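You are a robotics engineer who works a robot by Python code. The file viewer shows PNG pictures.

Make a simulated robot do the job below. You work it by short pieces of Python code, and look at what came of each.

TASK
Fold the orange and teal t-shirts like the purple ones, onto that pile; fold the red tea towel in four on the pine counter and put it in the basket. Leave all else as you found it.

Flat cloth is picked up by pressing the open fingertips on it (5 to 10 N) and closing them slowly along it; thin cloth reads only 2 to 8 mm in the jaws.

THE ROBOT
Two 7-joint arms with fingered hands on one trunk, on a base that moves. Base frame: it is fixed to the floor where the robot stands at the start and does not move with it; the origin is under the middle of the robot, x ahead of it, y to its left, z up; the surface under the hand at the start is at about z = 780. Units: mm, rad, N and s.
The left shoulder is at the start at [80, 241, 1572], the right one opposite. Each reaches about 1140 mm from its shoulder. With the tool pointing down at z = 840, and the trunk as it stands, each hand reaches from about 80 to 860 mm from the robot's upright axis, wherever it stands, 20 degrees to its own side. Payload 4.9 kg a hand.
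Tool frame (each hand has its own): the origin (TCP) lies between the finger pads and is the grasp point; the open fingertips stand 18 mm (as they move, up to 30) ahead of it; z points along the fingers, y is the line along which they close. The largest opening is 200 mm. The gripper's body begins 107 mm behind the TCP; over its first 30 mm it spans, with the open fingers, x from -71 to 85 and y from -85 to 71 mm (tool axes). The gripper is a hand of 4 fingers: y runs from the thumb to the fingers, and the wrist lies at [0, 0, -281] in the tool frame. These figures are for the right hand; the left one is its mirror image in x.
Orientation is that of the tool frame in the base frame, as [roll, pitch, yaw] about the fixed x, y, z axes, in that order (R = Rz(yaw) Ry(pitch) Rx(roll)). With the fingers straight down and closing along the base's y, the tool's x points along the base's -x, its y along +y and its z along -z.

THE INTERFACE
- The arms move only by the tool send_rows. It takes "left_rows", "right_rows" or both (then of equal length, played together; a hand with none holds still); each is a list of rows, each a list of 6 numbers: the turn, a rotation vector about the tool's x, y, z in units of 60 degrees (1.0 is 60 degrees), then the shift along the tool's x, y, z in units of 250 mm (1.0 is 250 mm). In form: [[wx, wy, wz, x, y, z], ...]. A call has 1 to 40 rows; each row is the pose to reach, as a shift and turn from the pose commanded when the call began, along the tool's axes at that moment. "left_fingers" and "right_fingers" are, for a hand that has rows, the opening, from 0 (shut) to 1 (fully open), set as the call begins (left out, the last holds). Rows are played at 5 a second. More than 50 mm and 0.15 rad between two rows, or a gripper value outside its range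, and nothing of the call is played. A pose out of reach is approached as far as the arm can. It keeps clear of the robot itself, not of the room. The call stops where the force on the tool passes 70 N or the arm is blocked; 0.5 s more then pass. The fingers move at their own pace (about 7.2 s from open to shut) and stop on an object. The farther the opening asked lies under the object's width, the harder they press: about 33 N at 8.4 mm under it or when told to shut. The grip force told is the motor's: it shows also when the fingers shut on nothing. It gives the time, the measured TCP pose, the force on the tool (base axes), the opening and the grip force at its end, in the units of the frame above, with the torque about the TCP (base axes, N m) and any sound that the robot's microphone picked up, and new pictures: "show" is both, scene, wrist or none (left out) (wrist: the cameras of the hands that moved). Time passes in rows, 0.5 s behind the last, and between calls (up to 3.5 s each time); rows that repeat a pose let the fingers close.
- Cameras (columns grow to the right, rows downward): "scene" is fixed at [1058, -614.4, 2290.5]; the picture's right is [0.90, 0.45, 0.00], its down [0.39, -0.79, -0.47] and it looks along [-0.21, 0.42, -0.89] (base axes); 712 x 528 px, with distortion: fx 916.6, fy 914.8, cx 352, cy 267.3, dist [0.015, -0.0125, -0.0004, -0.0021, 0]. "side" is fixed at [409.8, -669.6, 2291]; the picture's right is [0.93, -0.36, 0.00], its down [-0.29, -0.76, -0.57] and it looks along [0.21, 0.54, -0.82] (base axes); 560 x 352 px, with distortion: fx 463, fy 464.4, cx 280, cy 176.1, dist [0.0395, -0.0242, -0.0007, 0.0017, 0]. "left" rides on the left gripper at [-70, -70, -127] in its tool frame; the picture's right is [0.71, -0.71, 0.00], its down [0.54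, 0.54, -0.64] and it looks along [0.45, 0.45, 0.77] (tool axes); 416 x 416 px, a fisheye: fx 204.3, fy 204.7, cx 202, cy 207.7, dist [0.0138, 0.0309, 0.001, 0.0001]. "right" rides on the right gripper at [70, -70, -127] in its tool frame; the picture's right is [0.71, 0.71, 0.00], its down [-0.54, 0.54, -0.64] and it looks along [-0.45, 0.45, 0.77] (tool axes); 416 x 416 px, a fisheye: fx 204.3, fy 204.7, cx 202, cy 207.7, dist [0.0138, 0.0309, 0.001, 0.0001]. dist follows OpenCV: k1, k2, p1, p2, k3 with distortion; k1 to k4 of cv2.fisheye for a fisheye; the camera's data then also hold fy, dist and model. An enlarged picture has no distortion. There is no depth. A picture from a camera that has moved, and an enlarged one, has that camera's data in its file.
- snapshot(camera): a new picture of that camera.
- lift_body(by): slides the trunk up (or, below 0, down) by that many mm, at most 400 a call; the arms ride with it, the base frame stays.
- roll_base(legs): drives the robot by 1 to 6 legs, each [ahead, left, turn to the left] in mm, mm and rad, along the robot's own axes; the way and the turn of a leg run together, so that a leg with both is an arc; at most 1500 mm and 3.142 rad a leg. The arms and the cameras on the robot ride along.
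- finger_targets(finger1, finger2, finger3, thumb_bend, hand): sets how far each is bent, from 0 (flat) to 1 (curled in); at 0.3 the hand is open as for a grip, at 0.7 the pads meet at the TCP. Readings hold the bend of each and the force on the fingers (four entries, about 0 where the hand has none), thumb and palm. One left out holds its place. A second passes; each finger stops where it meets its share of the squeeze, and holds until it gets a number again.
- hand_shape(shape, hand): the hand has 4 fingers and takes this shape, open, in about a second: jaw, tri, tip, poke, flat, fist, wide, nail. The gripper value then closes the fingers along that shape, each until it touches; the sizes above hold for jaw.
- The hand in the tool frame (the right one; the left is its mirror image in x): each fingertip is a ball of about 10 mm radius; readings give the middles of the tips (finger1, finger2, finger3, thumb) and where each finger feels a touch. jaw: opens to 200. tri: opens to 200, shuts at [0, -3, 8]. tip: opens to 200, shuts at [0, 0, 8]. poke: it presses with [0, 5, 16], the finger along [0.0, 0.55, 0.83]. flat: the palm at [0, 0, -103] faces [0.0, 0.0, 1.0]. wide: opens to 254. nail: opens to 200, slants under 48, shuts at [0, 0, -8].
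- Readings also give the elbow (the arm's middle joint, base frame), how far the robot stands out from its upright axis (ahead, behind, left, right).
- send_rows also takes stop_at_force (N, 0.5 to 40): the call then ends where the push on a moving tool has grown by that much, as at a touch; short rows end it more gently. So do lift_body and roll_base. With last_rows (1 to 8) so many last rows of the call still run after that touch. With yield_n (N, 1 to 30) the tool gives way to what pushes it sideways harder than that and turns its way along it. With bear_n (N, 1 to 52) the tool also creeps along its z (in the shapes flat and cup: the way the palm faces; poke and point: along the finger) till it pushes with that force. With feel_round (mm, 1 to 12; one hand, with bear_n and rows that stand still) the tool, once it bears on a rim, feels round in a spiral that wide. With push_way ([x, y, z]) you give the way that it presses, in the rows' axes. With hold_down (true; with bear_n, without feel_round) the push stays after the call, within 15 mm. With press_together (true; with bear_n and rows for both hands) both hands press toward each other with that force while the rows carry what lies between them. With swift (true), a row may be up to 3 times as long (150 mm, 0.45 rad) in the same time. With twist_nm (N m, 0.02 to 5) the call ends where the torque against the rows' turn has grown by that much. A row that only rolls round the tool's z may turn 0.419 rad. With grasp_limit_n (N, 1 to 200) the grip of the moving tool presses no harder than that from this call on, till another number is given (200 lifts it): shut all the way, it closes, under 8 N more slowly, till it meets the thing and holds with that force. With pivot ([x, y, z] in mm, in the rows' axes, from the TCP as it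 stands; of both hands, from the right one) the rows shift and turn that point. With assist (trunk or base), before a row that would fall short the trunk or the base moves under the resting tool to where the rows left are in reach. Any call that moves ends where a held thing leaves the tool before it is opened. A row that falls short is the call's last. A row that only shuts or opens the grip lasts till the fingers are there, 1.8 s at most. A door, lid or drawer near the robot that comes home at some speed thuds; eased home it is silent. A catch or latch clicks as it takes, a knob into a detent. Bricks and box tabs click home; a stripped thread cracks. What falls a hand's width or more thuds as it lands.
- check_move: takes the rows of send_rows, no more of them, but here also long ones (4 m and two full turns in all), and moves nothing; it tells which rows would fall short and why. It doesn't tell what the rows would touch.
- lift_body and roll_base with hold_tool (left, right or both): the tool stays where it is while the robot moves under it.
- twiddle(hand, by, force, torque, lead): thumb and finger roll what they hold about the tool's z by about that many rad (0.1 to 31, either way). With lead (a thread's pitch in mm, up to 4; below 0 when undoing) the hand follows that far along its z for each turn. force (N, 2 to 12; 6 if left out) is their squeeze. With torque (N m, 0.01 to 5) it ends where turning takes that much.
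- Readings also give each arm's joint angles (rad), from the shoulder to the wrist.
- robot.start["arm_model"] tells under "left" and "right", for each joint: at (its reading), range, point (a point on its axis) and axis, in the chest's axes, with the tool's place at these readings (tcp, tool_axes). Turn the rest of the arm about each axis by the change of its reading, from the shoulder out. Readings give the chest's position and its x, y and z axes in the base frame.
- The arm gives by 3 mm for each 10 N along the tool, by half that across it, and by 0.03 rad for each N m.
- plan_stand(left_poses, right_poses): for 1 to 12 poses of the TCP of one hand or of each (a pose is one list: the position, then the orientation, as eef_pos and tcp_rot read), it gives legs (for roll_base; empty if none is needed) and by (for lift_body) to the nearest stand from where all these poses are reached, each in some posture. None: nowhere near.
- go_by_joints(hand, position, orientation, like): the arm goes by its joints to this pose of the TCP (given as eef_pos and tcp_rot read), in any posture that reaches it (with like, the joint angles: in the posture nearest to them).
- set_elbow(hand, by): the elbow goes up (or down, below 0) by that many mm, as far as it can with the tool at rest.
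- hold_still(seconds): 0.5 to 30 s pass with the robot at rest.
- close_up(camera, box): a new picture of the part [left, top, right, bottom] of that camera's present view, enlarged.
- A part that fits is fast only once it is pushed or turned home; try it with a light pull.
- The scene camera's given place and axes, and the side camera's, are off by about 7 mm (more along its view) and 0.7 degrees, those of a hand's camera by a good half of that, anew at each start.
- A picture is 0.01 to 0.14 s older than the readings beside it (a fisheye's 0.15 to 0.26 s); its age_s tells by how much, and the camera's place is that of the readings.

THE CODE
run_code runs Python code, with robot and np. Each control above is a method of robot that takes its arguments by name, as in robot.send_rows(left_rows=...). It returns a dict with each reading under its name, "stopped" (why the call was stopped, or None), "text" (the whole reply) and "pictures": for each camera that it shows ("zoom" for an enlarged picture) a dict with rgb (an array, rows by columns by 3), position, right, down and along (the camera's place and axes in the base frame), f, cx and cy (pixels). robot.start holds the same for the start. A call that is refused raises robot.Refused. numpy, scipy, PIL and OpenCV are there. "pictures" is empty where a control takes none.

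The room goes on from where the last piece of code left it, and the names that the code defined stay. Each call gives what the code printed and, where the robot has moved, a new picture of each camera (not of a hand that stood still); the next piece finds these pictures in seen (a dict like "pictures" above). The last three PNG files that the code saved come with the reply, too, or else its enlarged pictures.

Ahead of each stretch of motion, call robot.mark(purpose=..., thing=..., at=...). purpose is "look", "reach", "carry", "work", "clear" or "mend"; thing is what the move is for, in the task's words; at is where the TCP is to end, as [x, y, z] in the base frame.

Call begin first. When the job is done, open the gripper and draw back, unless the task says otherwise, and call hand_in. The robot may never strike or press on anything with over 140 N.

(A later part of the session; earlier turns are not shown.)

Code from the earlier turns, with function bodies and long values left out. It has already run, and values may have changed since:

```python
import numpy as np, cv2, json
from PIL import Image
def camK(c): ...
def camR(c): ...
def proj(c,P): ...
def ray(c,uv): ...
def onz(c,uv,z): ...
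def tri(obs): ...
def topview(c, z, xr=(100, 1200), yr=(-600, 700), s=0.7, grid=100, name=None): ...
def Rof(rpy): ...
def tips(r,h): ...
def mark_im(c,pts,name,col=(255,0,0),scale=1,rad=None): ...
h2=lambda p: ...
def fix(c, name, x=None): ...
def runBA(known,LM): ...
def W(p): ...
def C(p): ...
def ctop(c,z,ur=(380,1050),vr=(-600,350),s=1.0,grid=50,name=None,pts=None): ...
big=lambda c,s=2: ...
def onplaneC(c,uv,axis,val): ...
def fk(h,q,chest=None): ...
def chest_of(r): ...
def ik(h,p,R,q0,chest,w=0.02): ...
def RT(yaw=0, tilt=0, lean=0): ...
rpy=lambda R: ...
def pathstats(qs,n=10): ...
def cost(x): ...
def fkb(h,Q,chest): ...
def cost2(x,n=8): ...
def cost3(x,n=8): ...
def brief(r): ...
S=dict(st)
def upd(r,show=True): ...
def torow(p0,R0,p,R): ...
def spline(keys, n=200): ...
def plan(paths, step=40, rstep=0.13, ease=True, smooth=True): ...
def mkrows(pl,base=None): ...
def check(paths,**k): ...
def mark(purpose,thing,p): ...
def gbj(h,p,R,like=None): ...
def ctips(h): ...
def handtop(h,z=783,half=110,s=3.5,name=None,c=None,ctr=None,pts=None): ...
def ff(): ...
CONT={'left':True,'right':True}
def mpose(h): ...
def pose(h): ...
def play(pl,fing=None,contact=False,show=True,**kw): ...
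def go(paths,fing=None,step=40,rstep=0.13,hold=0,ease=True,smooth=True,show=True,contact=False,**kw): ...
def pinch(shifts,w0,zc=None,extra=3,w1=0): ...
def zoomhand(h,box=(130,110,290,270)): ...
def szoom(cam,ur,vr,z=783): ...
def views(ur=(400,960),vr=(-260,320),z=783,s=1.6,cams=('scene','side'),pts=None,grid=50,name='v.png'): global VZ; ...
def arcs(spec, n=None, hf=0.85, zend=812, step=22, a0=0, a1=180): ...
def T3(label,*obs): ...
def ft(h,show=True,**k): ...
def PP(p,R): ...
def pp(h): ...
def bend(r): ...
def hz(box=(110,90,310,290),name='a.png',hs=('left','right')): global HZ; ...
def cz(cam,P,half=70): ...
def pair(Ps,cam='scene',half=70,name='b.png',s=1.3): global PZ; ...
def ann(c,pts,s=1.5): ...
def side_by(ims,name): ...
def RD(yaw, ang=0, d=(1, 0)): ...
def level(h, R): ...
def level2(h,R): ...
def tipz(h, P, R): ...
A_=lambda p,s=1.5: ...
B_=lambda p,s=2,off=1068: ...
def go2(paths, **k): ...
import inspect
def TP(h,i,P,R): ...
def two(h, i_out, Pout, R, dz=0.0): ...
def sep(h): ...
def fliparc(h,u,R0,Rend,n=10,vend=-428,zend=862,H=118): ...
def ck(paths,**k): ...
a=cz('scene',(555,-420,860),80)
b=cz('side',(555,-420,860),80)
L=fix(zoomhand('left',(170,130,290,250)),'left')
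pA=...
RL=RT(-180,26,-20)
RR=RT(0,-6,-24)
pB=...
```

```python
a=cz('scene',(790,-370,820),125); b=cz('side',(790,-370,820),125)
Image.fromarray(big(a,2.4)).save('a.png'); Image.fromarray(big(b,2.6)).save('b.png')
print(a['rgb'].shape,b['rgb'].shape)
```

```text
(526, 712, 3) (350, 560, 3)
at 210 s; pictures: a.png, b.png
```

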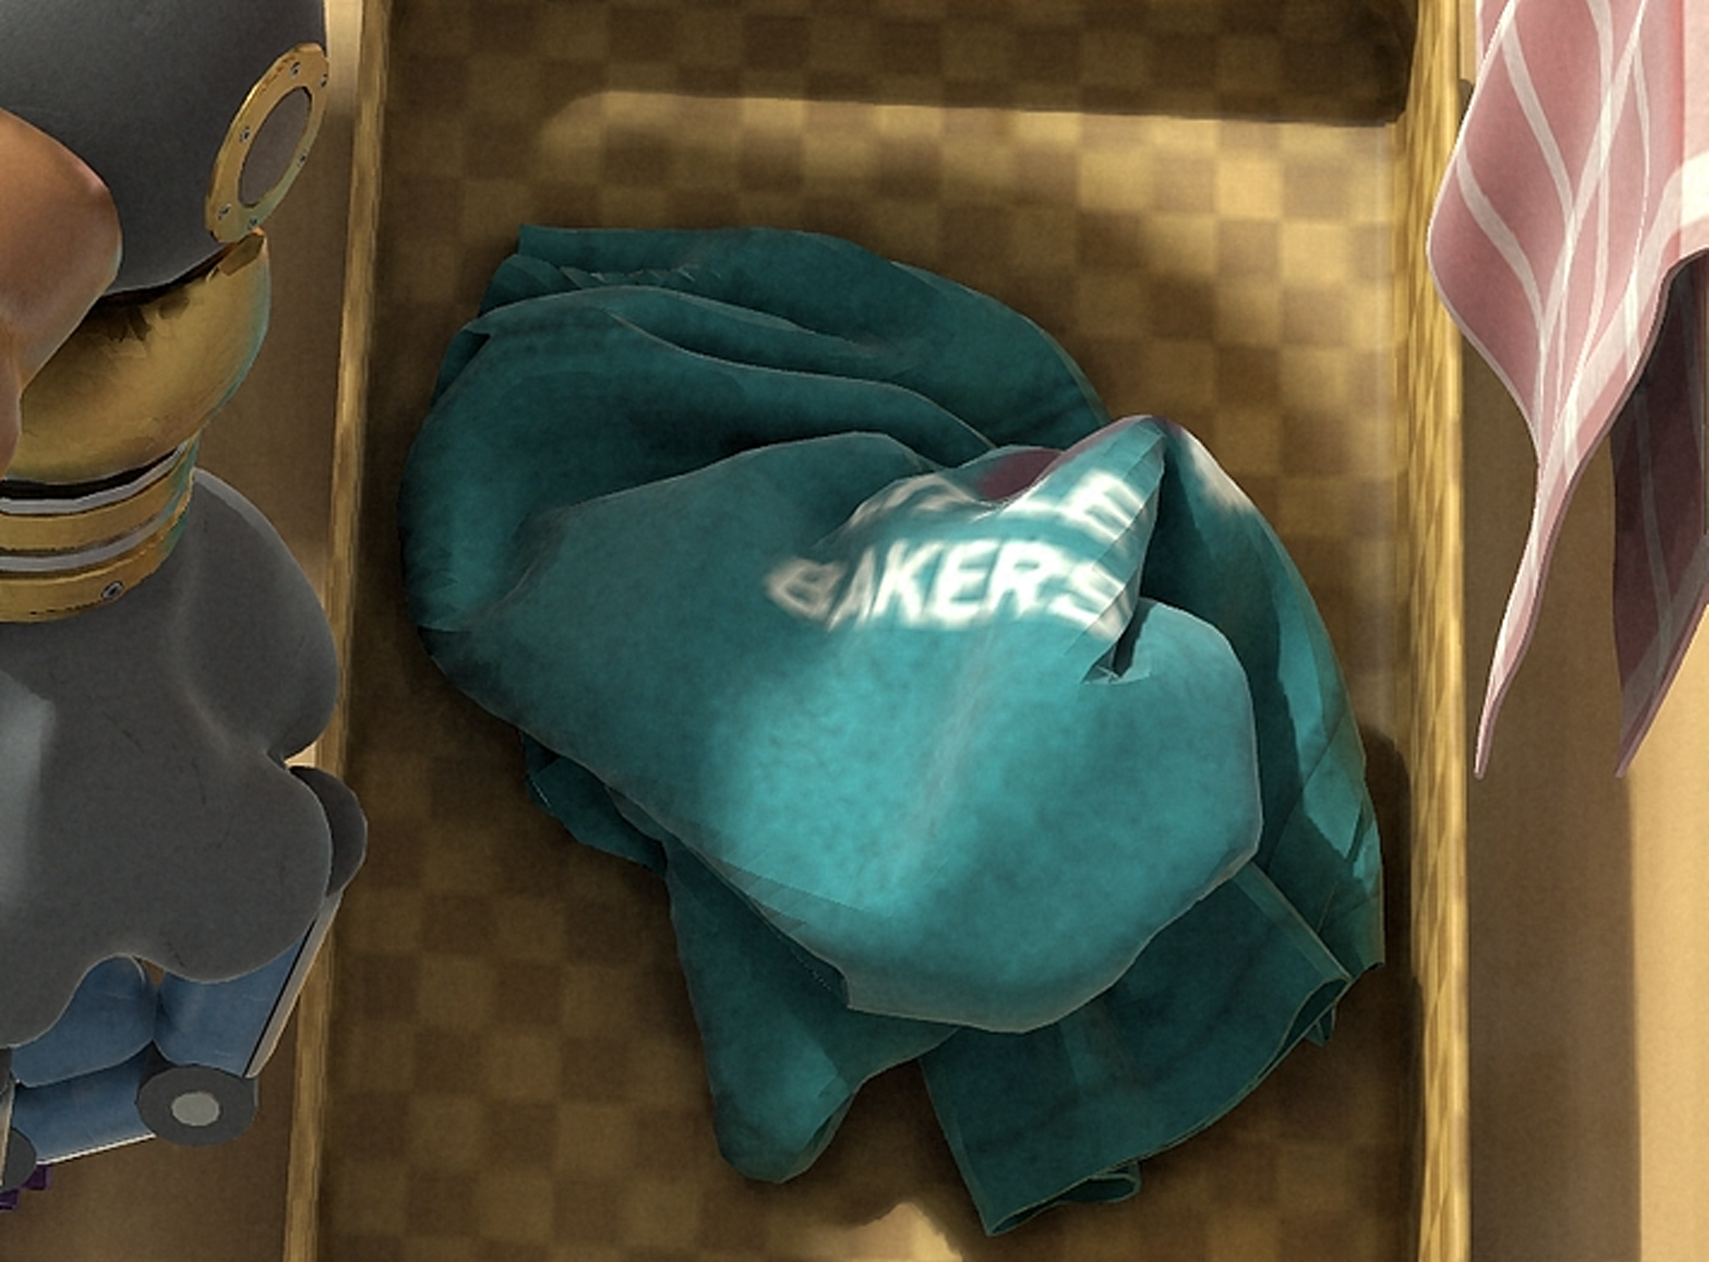

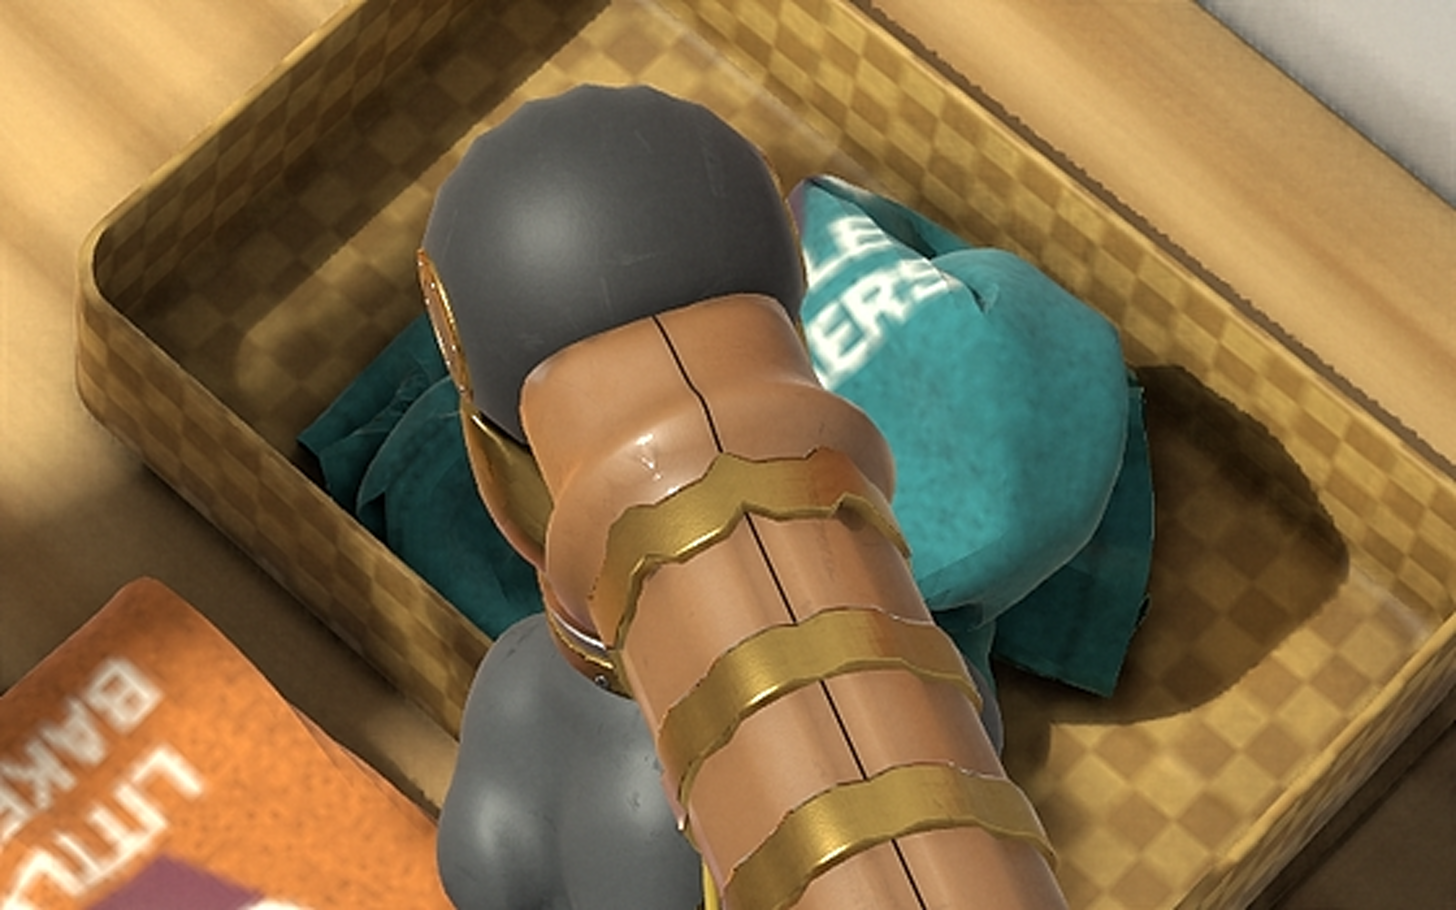

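```python
T3('peak',(a,(1165/2.4,425/2.4)),(b,(812/2.6,180/2.6)))
T3('dimple',(a,(1110/2.4,678/2.4)),(b,(985/2.6,305/2.6)))
T3('R letter',(a,(1020/2.4,575/2.4)),(b,(880/2.6,300/2.6)))
T3('E little',(a,(1105/2.4,490/2.4)),(b,(855/2.6,232/2.6)))
T3('cuff corner',(a,(990/2.4,1235/2.4)),(b,(1112/2.6,695/2.6)))
T3('cuff corner2',(a,(1345/2.4,985/2.4)),(b,(1145/2.6,388/2.6)))
RR=RT(0,28,0)
pl,Rl=mpose('left'); pr,Rr_=mpose('right')
paths={'left':[(pl+[0,10,55],Rl),PP((470,-380,1010),RT(-180,30,-20)),PP((450,-120,1000),RT(-180,35,-25))],
       'right':[(pr+[5,5,50],Rr_),PP((730,-440,975),RT(0,15,-8)),PP((822,-345,915),RR)]}
print(ck(paths))
```

```text
peak [ 845.8 -341.2  867.7] [0.1 0.1]
dimple [ 834.4 -407.3  899.8] [0. 0.]
R letter [ 817.1 -386.5  896.5] [0. 0.]
E little [ 833.  -364.7  886.7] [0.8 0.8]
cuff corner [ 822.2 -482.3  794.4] [0.3 0.3]
cuff corner2 [ 887.8 -434.3  818.5] [0.9 0.9]
14 rows: left hand would fall short: row 12, 13, 14 (row 12: joint 4 at its end (1 is at the shoulder); short by 34.0 mm and 0.017 rad; the last pose is in reach with the trunk moved by 50.0 mm; with assist the robot looks for a place from
at 210 s; pictures: scene, side
```

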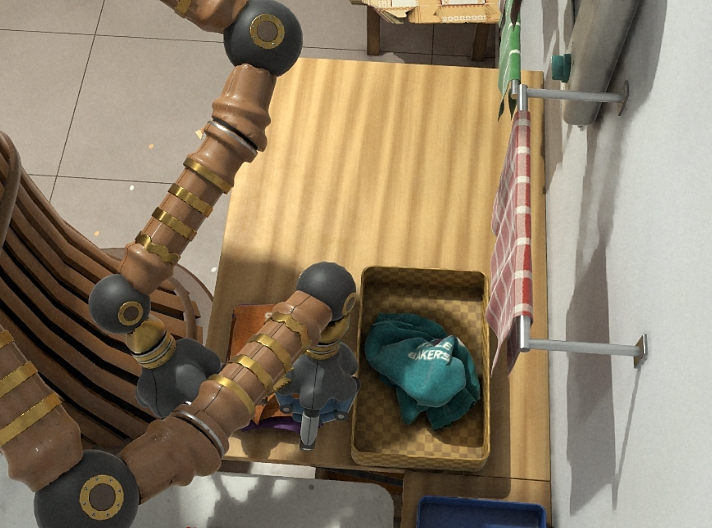

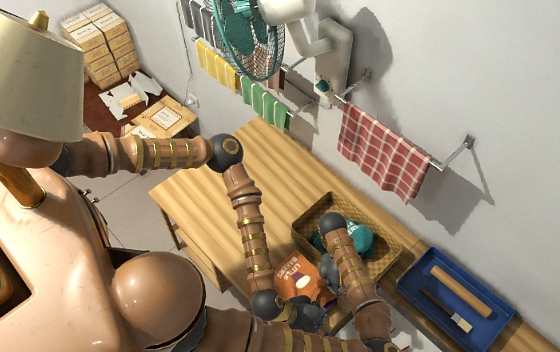

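```python
RR=RT(55,22,0)
paths={'left':[(pl+[0,10,55],Rl),PP((490,-360,1010),RT(-180,22,-22)),PP((540,-20,1000),RT(-180,15,-30))],
       'right':[(pr+[5,5,50],Rr_),PP((730,-450,990),RT(25,12,-8)),PP((815,-372,945),RR)]}
print(ck(paths))
mark('reach','teal t-shirt',(826,-368,870))
r=go2(paths)
hz(box=(70,40,350,320),hs=('right',),name='a.png')
views(ur=(420,690),vr=(-560,-230),z=850,s=2.9,grid=25)
print(S['left_fingertips'],S['left_bend'],np.round(ctips('right')))
```

```text
17 rows: every row is in reach
17 rows
t=214.3 stopped=None
 left C=[ 536.8  -15.8 1006.2] F=[-1.7 -0.1 -0.8] w=92.7 gf=0.0 q=[ 1.02  1.78 -2.46  2.35  0.41 -0.3   0.34] elb=[ 400.  404. 1542.]
 right C=[ 812.3 -371.1  953.1] F=[-1.  -1.3  1.6] w=59.2 gf=0.1 q=[ 0.76  1.27 -1.9   1.75  0.82 -1.16 -1.31] elb=[ 485. -704. 1334.]
[[26.3, 0.1, -61.4], [0.2, 25.0, 7.6], [-14.9, 0.6, -32.1], [-0.4, -72.9, 12.9]] [1.0, 0.64, 0.88, 0.3] [[ 803. -350. 1015.]
 [ 777. -343.  930.]
 [ 792. -384.  978.]
 [ 830. -383.  955.]]
at 214 s; pictures: scene, right, left, side, a.png, v.png
```

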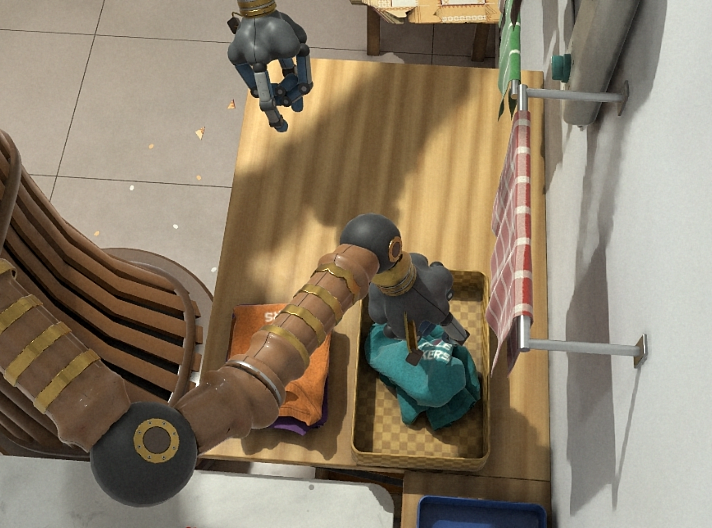

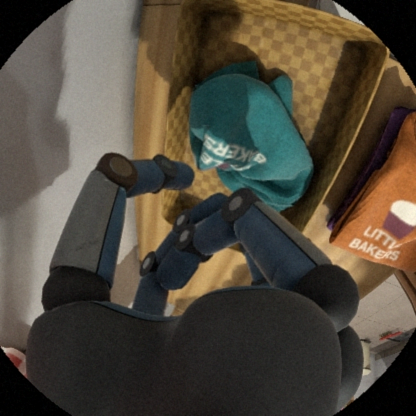

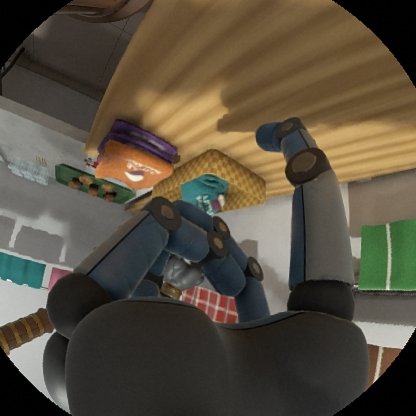

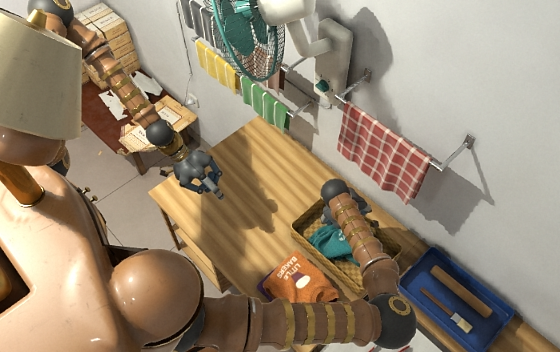

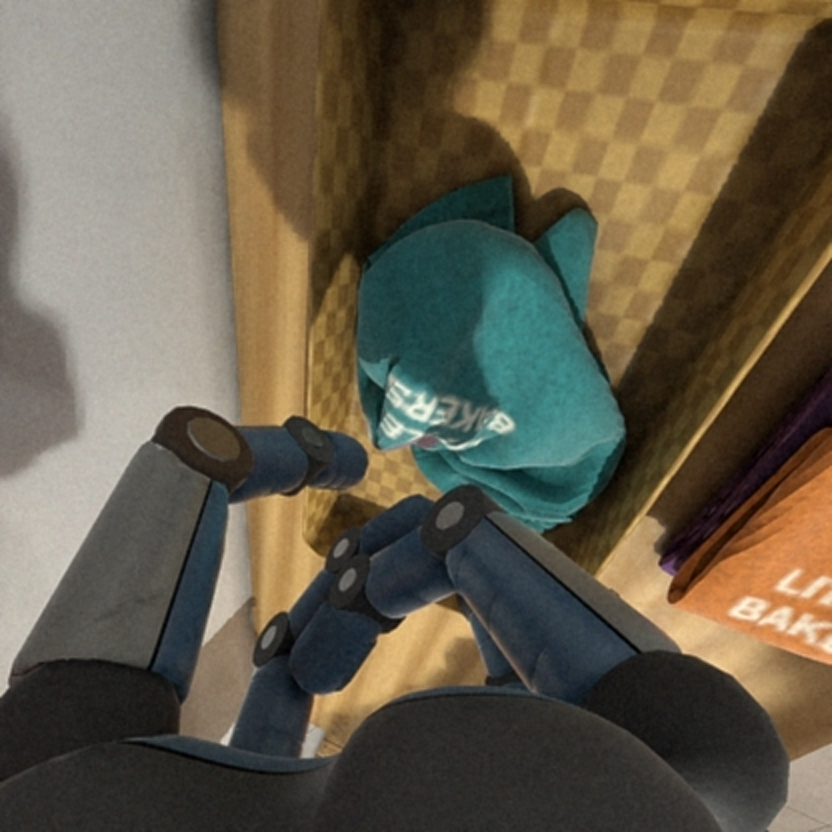

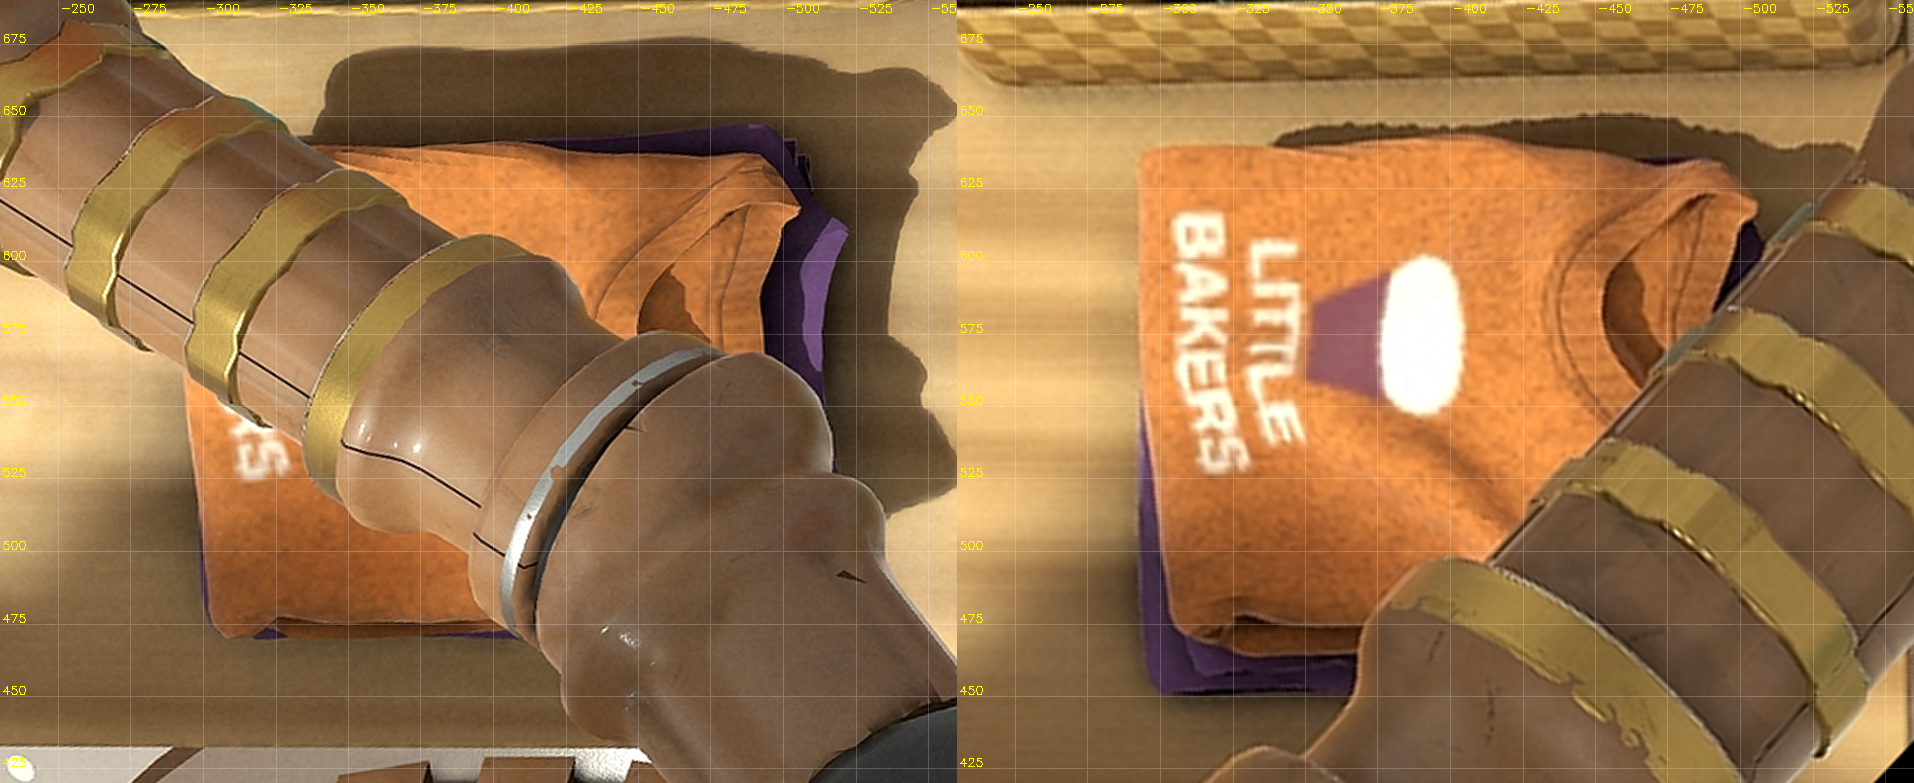

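```python
L1=fix(zoomhand('left',(90,105,190,205)),'left'); L2=fix(zoomhand('left',(165,150,245,230)),'left')
Image.fromarray(np.hstack([big(L1),big(L2)])).save('a.png')
```

```text
at 214 s; pictures: a.png
```

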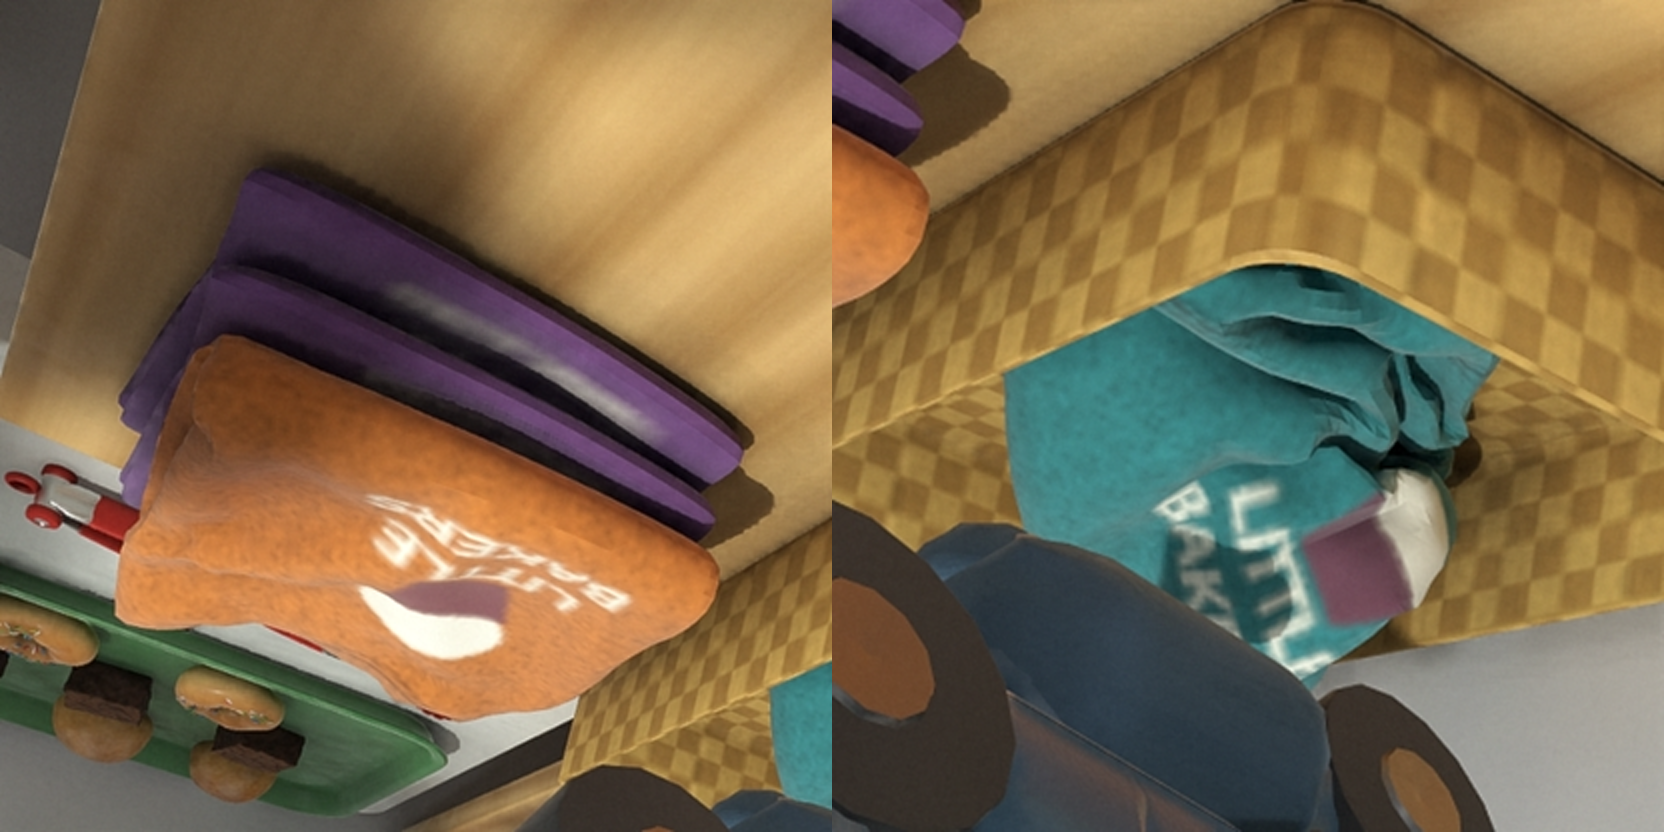

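```python
RR=RT(72,18,0)
g=TP('right',3,(866,-366,864),RR)
print([np.round(g[0]+g[1]@np.array(f)) for f in S['right_fingertips']])
paths={'right':[(g[0]+[-6,0,45],g[1]),g]}
print(ck(paths,step=25))
r=go2(paths,step=25)
ft('right',finger2=0.76,thumb_bend=0.72)
r=upd(robot.hold_still(seconds=0.6),False)
print(sep('right'),S['right_fingertips'],S['right_finger forces'])
hz(box=(110,70,310,270),hs=('right',),name='a.png')
```

```text
[array([ 833., -335.,  923.]), array([ 802., -345.,  840.]), array([ 831., -375.,  890.]), array([ 866., -366.,  864.])]
5 rows: every row is in reach
5 rows
t=215.8 stopped=None
 left C=[ 537.   -15.6 1006.2] F=[-1.9  0.4 -0.4] w=92.7 gf=0.1 q=[ 1.02  1.78 -2.46  2.35  0.41 -0.3   0.34] elb=[ 400.  404. 1542.]
 right C=[ 845.4 -359.2  861.9] F=[-0.9  0.4  1.4] w=59.2 gf=0.0 q=[ 0.6   1.23 -1.97  1.43  0.94 -0.99 -1.7 ] elb=[ 515. -645. 1314.]
t 217.1 right [[-25.5, 0.4, -61.4], [0.3, 22.2, 7.4], [16.2, 0.3, -31.2], [-0.6, -3.3, 2.7]] [1.0, 0.65, 0.88, 0.73] [0.0, 0.1, 0.0, 0.0, 0.0, 0.1] gf 0.2 w 54.2 F [-1.   0.3  1.6] z 862.0
19.5 [[-25.5, 0.4, -61.4], [-0.4, 14.7, 7.3], [16.2, 0.3, -31.2], [0.3, -4.4, 3.3]] [0.0, 0.1, 0.0, 0.0, 0.0, 0.1]
at 218 s; pictures: scene, right, side, a.png
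```

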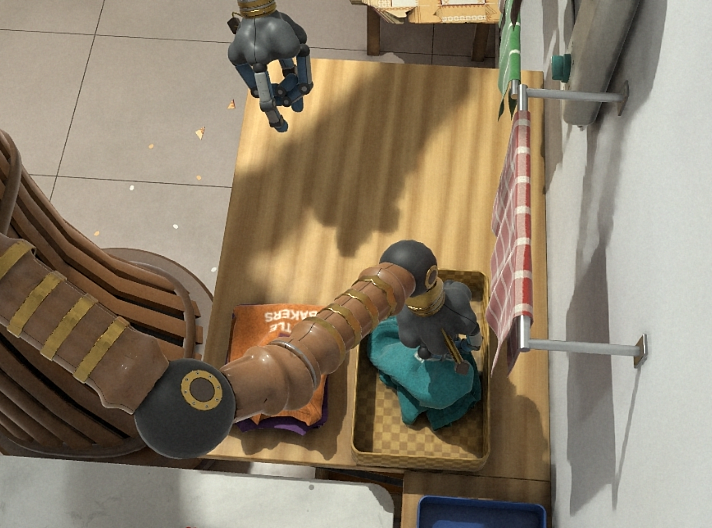

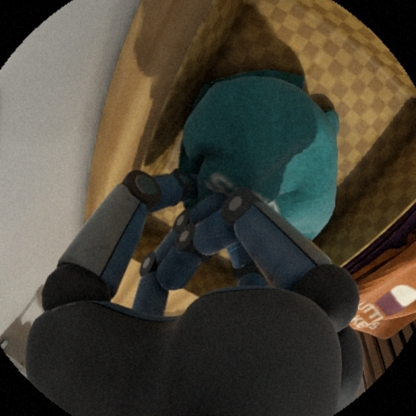

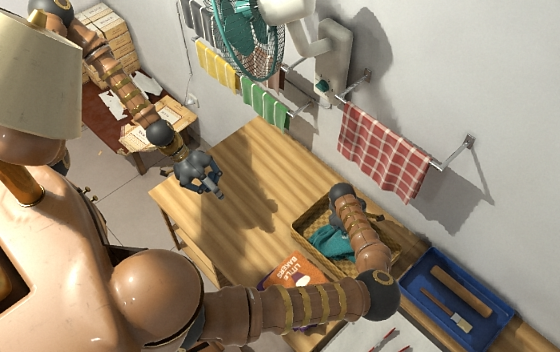

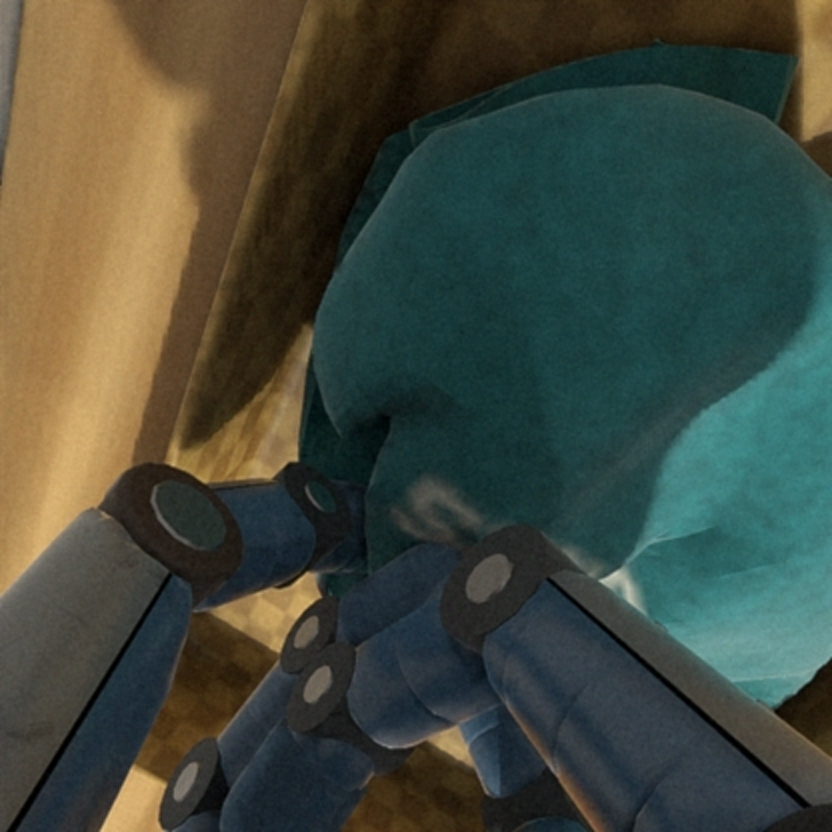

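```python
d=(-0.5,-0.85)
RLw=RT(-90,0,-72)
paths={'right':[PP((815,-358,960),RD(70,25,(-1,-0.15))),PP((780,-335,1110),RD(62,45,(-0.8,-0.6))),PP((755,-270,1200),RD(55,58,d)),PP((680,-160,1222),RD(50,60,d)),PP((520,-150,1265),RD(45,55,d))],
       'left':[PP((538,10,992),RT(-165,13,-36)),PP((534,50,975),RT(-142,10,-47)),PP((528,85,960),RT(-122,6,-56)),PP((524,110,945),RT(-106,3,-64)),PP((520,130,930),RLw)]}
print(ck(paths))
```

```text
20 rows: right hand would fall short: row 19, 20 (row 19: joint 4 at its end (1 is at the shoulder); short by 34.0 mm and 0.017 rad; the last pose is in reach with the trunk moved by 150.0 mm; with assist the robot looks for a place from w
at 218 s; pictures: scene, side
```

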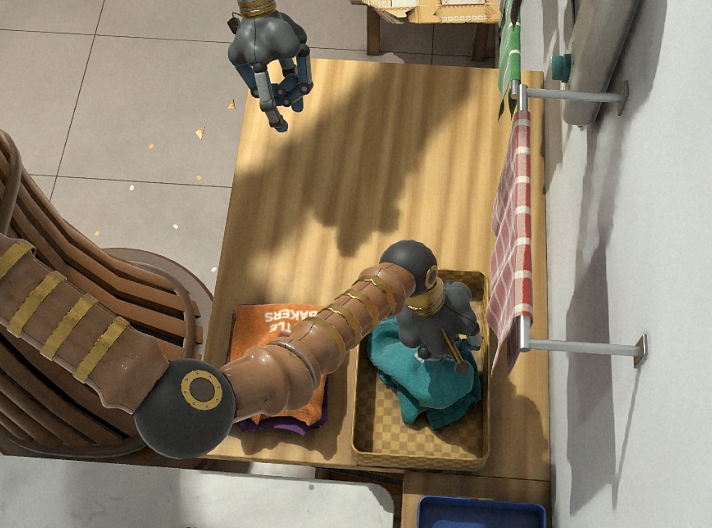

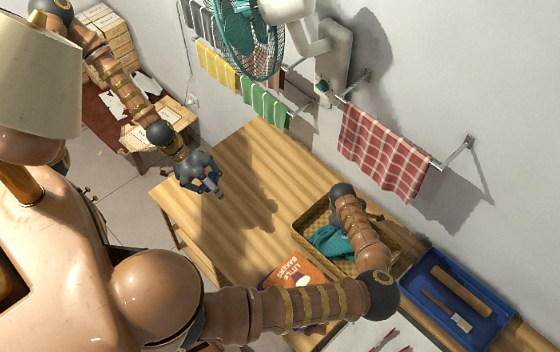

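```python
d=(-0.6,-0.8)
paths={'right':[PP((818,-358,960),RD(70,25,(-1,-0.15))),PP((785,-335,1100),RD(62,45,(-0.8,-0.6))),PP((755,-290,1195),RD(55,60,d)),PP((738,-265,1232),RD(52,66,d))],
       'left':[PP((580,-5,992),RT(-160,12,-39)),PP((640,5,970),RT(-130,7,-53)),PP((690,10,945),RT(-103,2,-66)),PP((710,10,935),RLw)]}
print(ck(paths))
mark('carry','teal t-shirt: out of the basket',(670,-65,1232))
r=go(paths)
print(sep('right'))
```

```text
16 rows: every row is in reach
16 rows
t=221.8 stopped=None
 left C=[709.6  18.3 937.1] F=[-1.9 -2.9  0. ] w=92.7 gf=0.1 q=[ 0.87  1.32 -2.42  1.18  0.16  1.09  2.31] elb=[ 442.  347. 1341.]
 right C=[ 732.5 -272.5 1235. ] F=[-1.6 -0.3  3. ] w=56.7 gf=0.1 q=[ 1.22  1.14 -1.68  2.25  1.01 -0.61 -1.39] elb=[ 330. -809. 1293.]
20.6
at 222 s; pictures: scene, right, left, side
```

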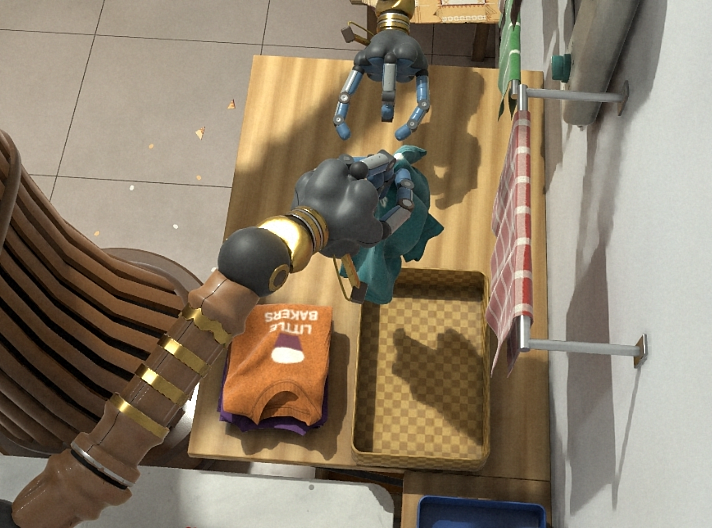

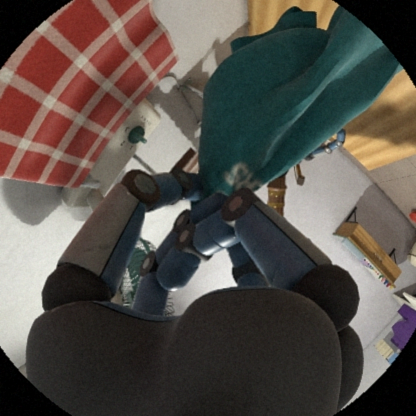

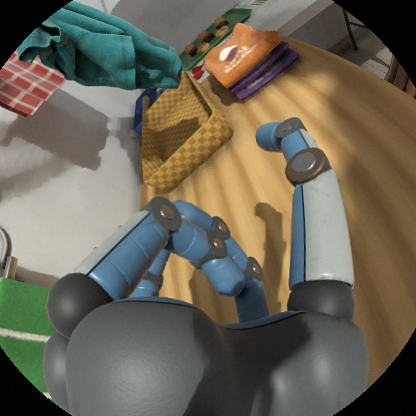

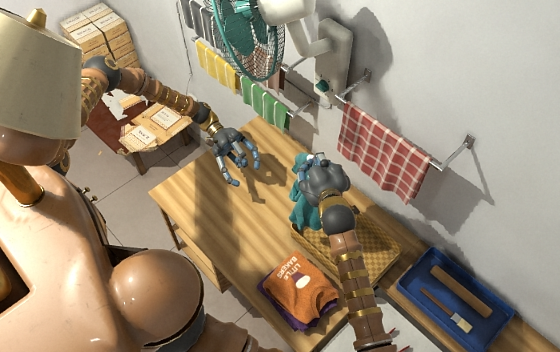

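```python
print({k:v for k,v in S.items() if 'base' in k.lower() or 'chest' in k.lower() or 'stand' in k.lower()})
r=upd(robot.roll_base(legs=[[-60,190,0]]))
for h in CONT: CONT[h]=False
print({k:v for k,v in S.items() if 'base' in k.lower() or 'chest' in k.lower() or 'stand' in k.lower()})
print(pp('left'),pp('right'))
```

```text
{'stands out': [720.0, 300.0, 640.0, 690.0], 'chest position': [145.8, -158.8, 1481.1], 'chest axes': [[0.9221, 0.3869, -0.0041], [-0.3869, 0.9221, -0.0004], [0.0036, 0.002, 1.0]]}
t=226.2 stopped=None
 left C=[648.4 210.4 937.5] F=[-1.5 -1.3  1.4] w=92.7 gf=0.0 q=[ 0.87  1.32 -2.42  1.18  0.16  1.08  2.31] elb=[ 380.  539. 1341.]
 right C=[ 671.2  -79.8 1235.2] F=[ 0.9 -2.6  0.5] w=56.7 gf=0.1 q=[ 1.22  1.14 -1.68  2.25  1.01 -0.6  -1.39] elb=[ 268. -618. 1292.]
{'stands out': [720.0, 300.0, 640.0, 690.0], 'chest position': [15.9, -4.6, 1481.1], 'chest axes': [[0.922, 0.3872, -0.0039], [-0.3872, 0.922, -0.0013], [0.0031, 0.0027, 1.0]]}
[648.37969202 202.75467667 935.03062874] [ 675.51051036  -73.92017146 1231.96400289]
at 226 s; pictures: scene, right, left, side
```

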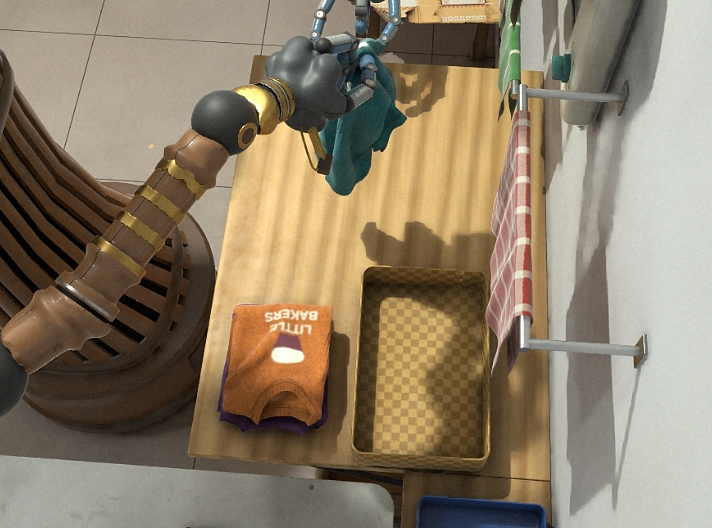

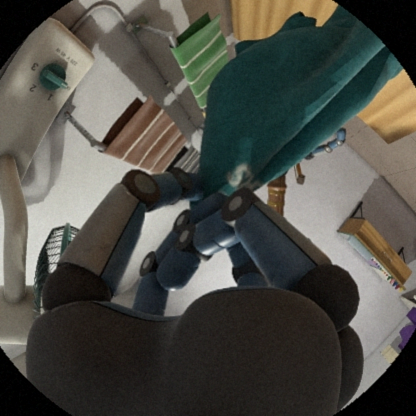

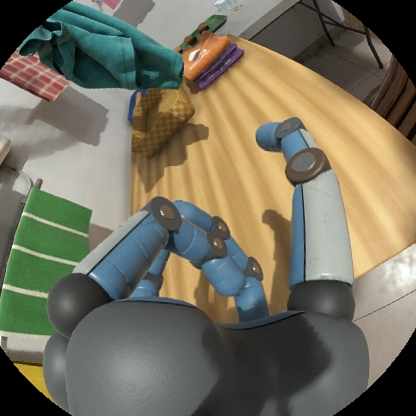

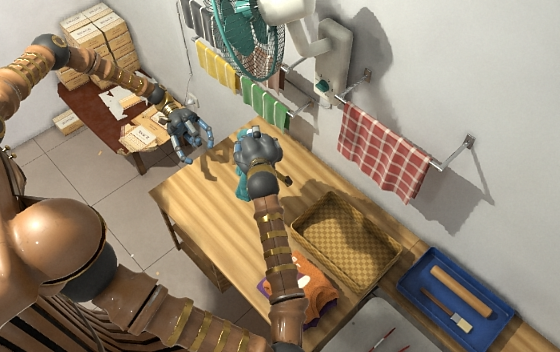

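```python
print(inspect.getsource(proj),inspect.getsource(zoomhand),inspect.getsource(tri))
def upright(cam,P,half=120,px=900,aspect=1.0):
    # enlarged picture of camera cam round the counter-frame point P, re-sampled upright; returns a pinhole camera dict
    c0=fix(robot.snapshot(camera=cam)['pictures'][cam],cam)
    Pw=W(P); al=Pw-np.array(c0['position']); dist=np.linalg.norm(al); al/=dist
    ri=np.cross(al,[0,0,1.]); ri/=np.linalg.norm(ri); dn=np.cross(al,ri)
    cs=[Pw+sx*half*aspect*ri+sy*half*dn for sx in(-1,0,1) for sy in(-1,0,1)]
    uv=proj(c0,np.array(cs)); H,Wd=c0['rgb'].shape[:2]
    lo=uv.min(0); hi=uv.max(0); ctr=(lo+hi)/2; k=max((hi-lo)[0]/Wd,(hi-lo)[1]/H,1/6)/2*1.03
    box=[int(max(0,ctr[0]-k*Wd)),int(max(0,ctr[1]-k*H)),int(min(Wd,ctr[0]+k*Wd)),int(min(H,ctr[1]+k*H))]
    z=fix(robot.close_up(camera=cam,box=box)['pictures']['zoom'],cam)
    f=px/2/half*dist; w=int(px*aspect)
    X,Y=np.meshgrid(np.arange(w)-w/2,np.arange(px)-px/2)
    D=al+X[...,None]/f*ri+Y[...,None]/f*dn
    m=proj(z,np.array(z['position'])+D*dist).astype(np.float32)
    im=cv2.remap(np.ascontiguousarray(z['rgb']),m[...,0],m[...,1],cv2.INTER_CUBIC)
    return dict(rgb=im,position=np.array(z['position']),right=ri,down=dn,along=al,f=f,cx=w/2,cy=px/2)
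def gam(im,g=0.7): return (255*(im/255.)**g).astype(np.uint8)
def show(cs,name='a.png',g=0.75): Image.fromarray(np.hstack([gam(c['rgb'],g) for c in cs])).save(name)
U1=upright('left',(675,-75,1060),200,900,0.7); U2=upright('scene',(675,-75,1020),150,900,0.7); U3=upright('side',(675,-75,1020),150,900,0.7)
show([U1,U2,U3])
```

```text
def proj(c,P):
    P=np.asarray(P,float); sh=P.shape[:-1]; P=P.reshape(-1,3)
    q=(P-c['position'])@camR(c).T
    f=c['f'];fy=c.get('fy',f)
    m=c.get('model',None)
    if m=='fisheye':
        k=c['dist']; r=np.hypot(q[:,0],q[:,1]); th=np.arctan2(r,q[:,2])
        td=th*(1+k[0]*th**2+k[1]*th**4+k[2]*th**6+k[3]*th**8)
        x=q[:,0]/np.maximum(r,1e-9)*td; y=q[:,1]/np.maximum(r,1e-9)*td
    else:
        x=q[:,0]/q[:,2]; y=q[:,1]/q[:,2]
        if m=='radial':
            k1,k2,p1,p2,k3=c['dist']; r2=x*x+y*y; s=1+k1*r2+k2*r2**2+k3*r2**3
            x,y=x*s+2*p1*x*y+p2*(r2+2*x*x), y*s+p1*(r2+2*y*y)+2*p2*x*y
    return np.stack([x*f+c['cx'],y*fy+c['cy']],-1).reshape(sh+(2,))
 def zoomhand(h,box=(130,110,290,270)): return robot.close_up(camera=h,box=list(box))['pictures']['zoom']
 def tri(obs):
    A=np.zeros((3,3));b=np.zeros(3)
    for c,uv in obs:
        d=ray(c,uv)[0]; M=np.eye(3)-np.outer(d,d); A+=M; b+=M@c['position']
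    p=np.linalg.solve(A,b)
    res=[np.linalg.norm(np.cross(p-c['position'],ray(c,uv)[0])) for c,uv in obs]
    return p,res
at 230 s; pictures: a.png
```

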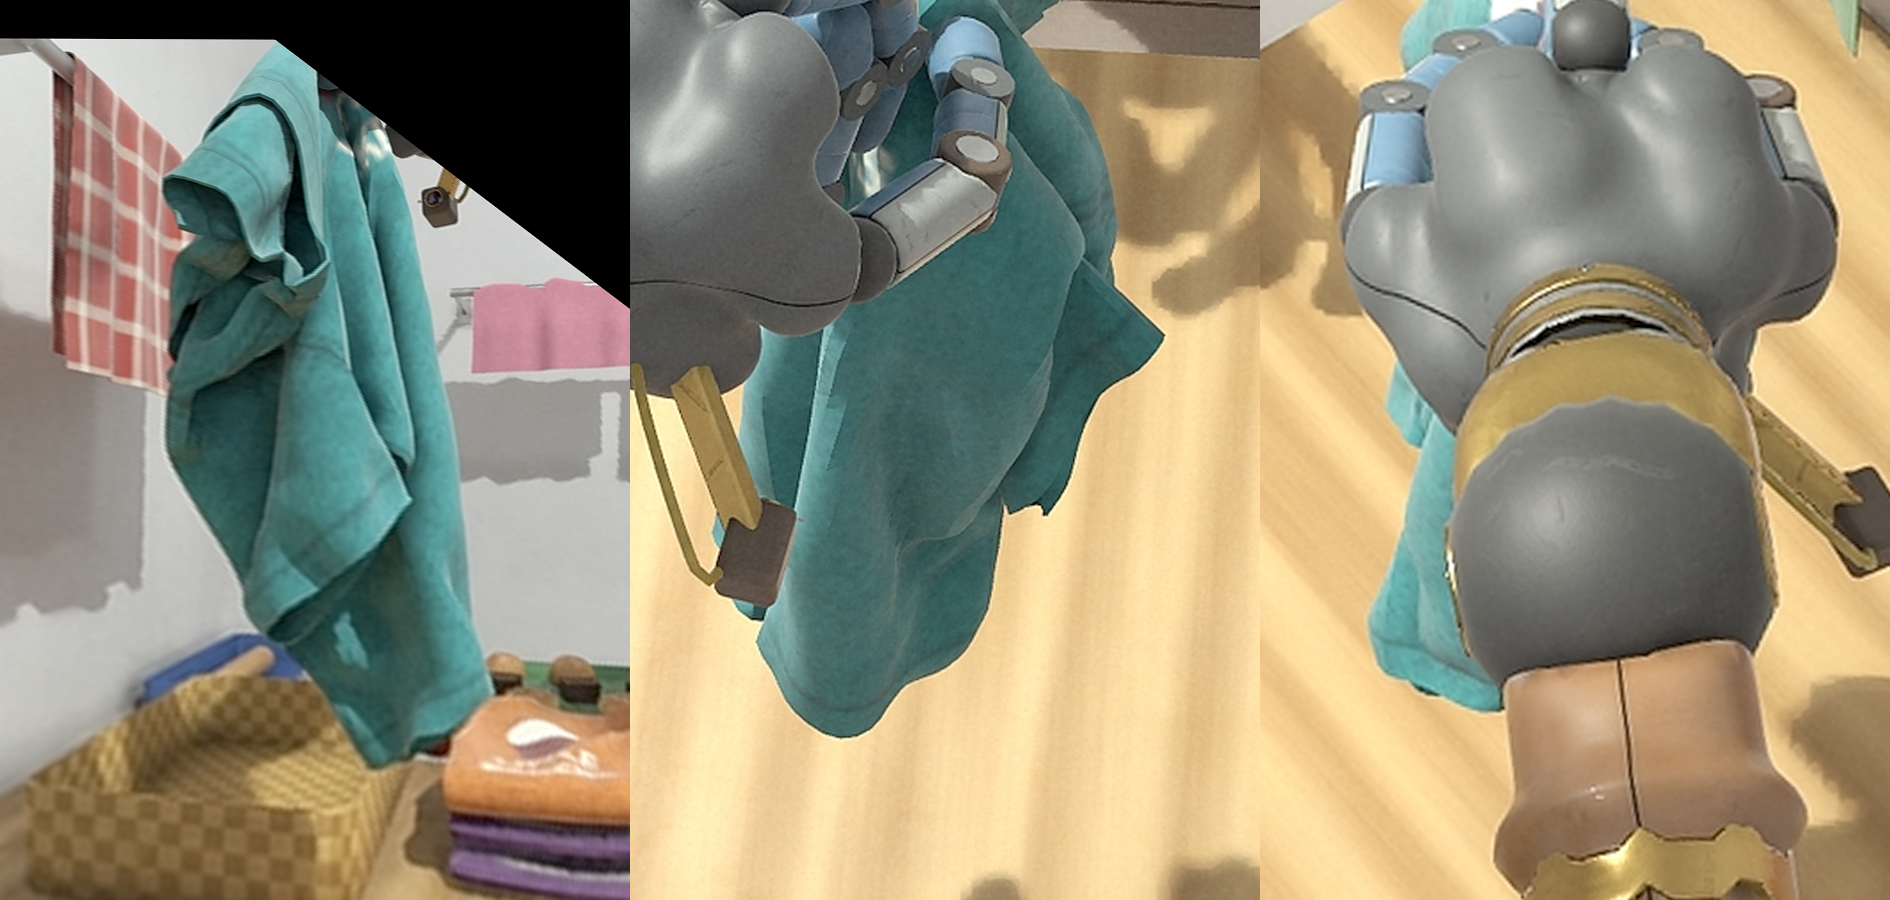

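```python
U1=upright('left',(650,-80,960),85,900,1.0); U2=upright('scene',(655,-90,930),85,900,1.0)
show([U1,U2])
U3=upright('side',(650,-80,950),85,900,1.0); U4=upright('right',(655,-90,1000),130,900,1.0)
show([U3,U4],'b.png',0.6)
```

```text
at 230 s; pictures: a.png, b.png
```

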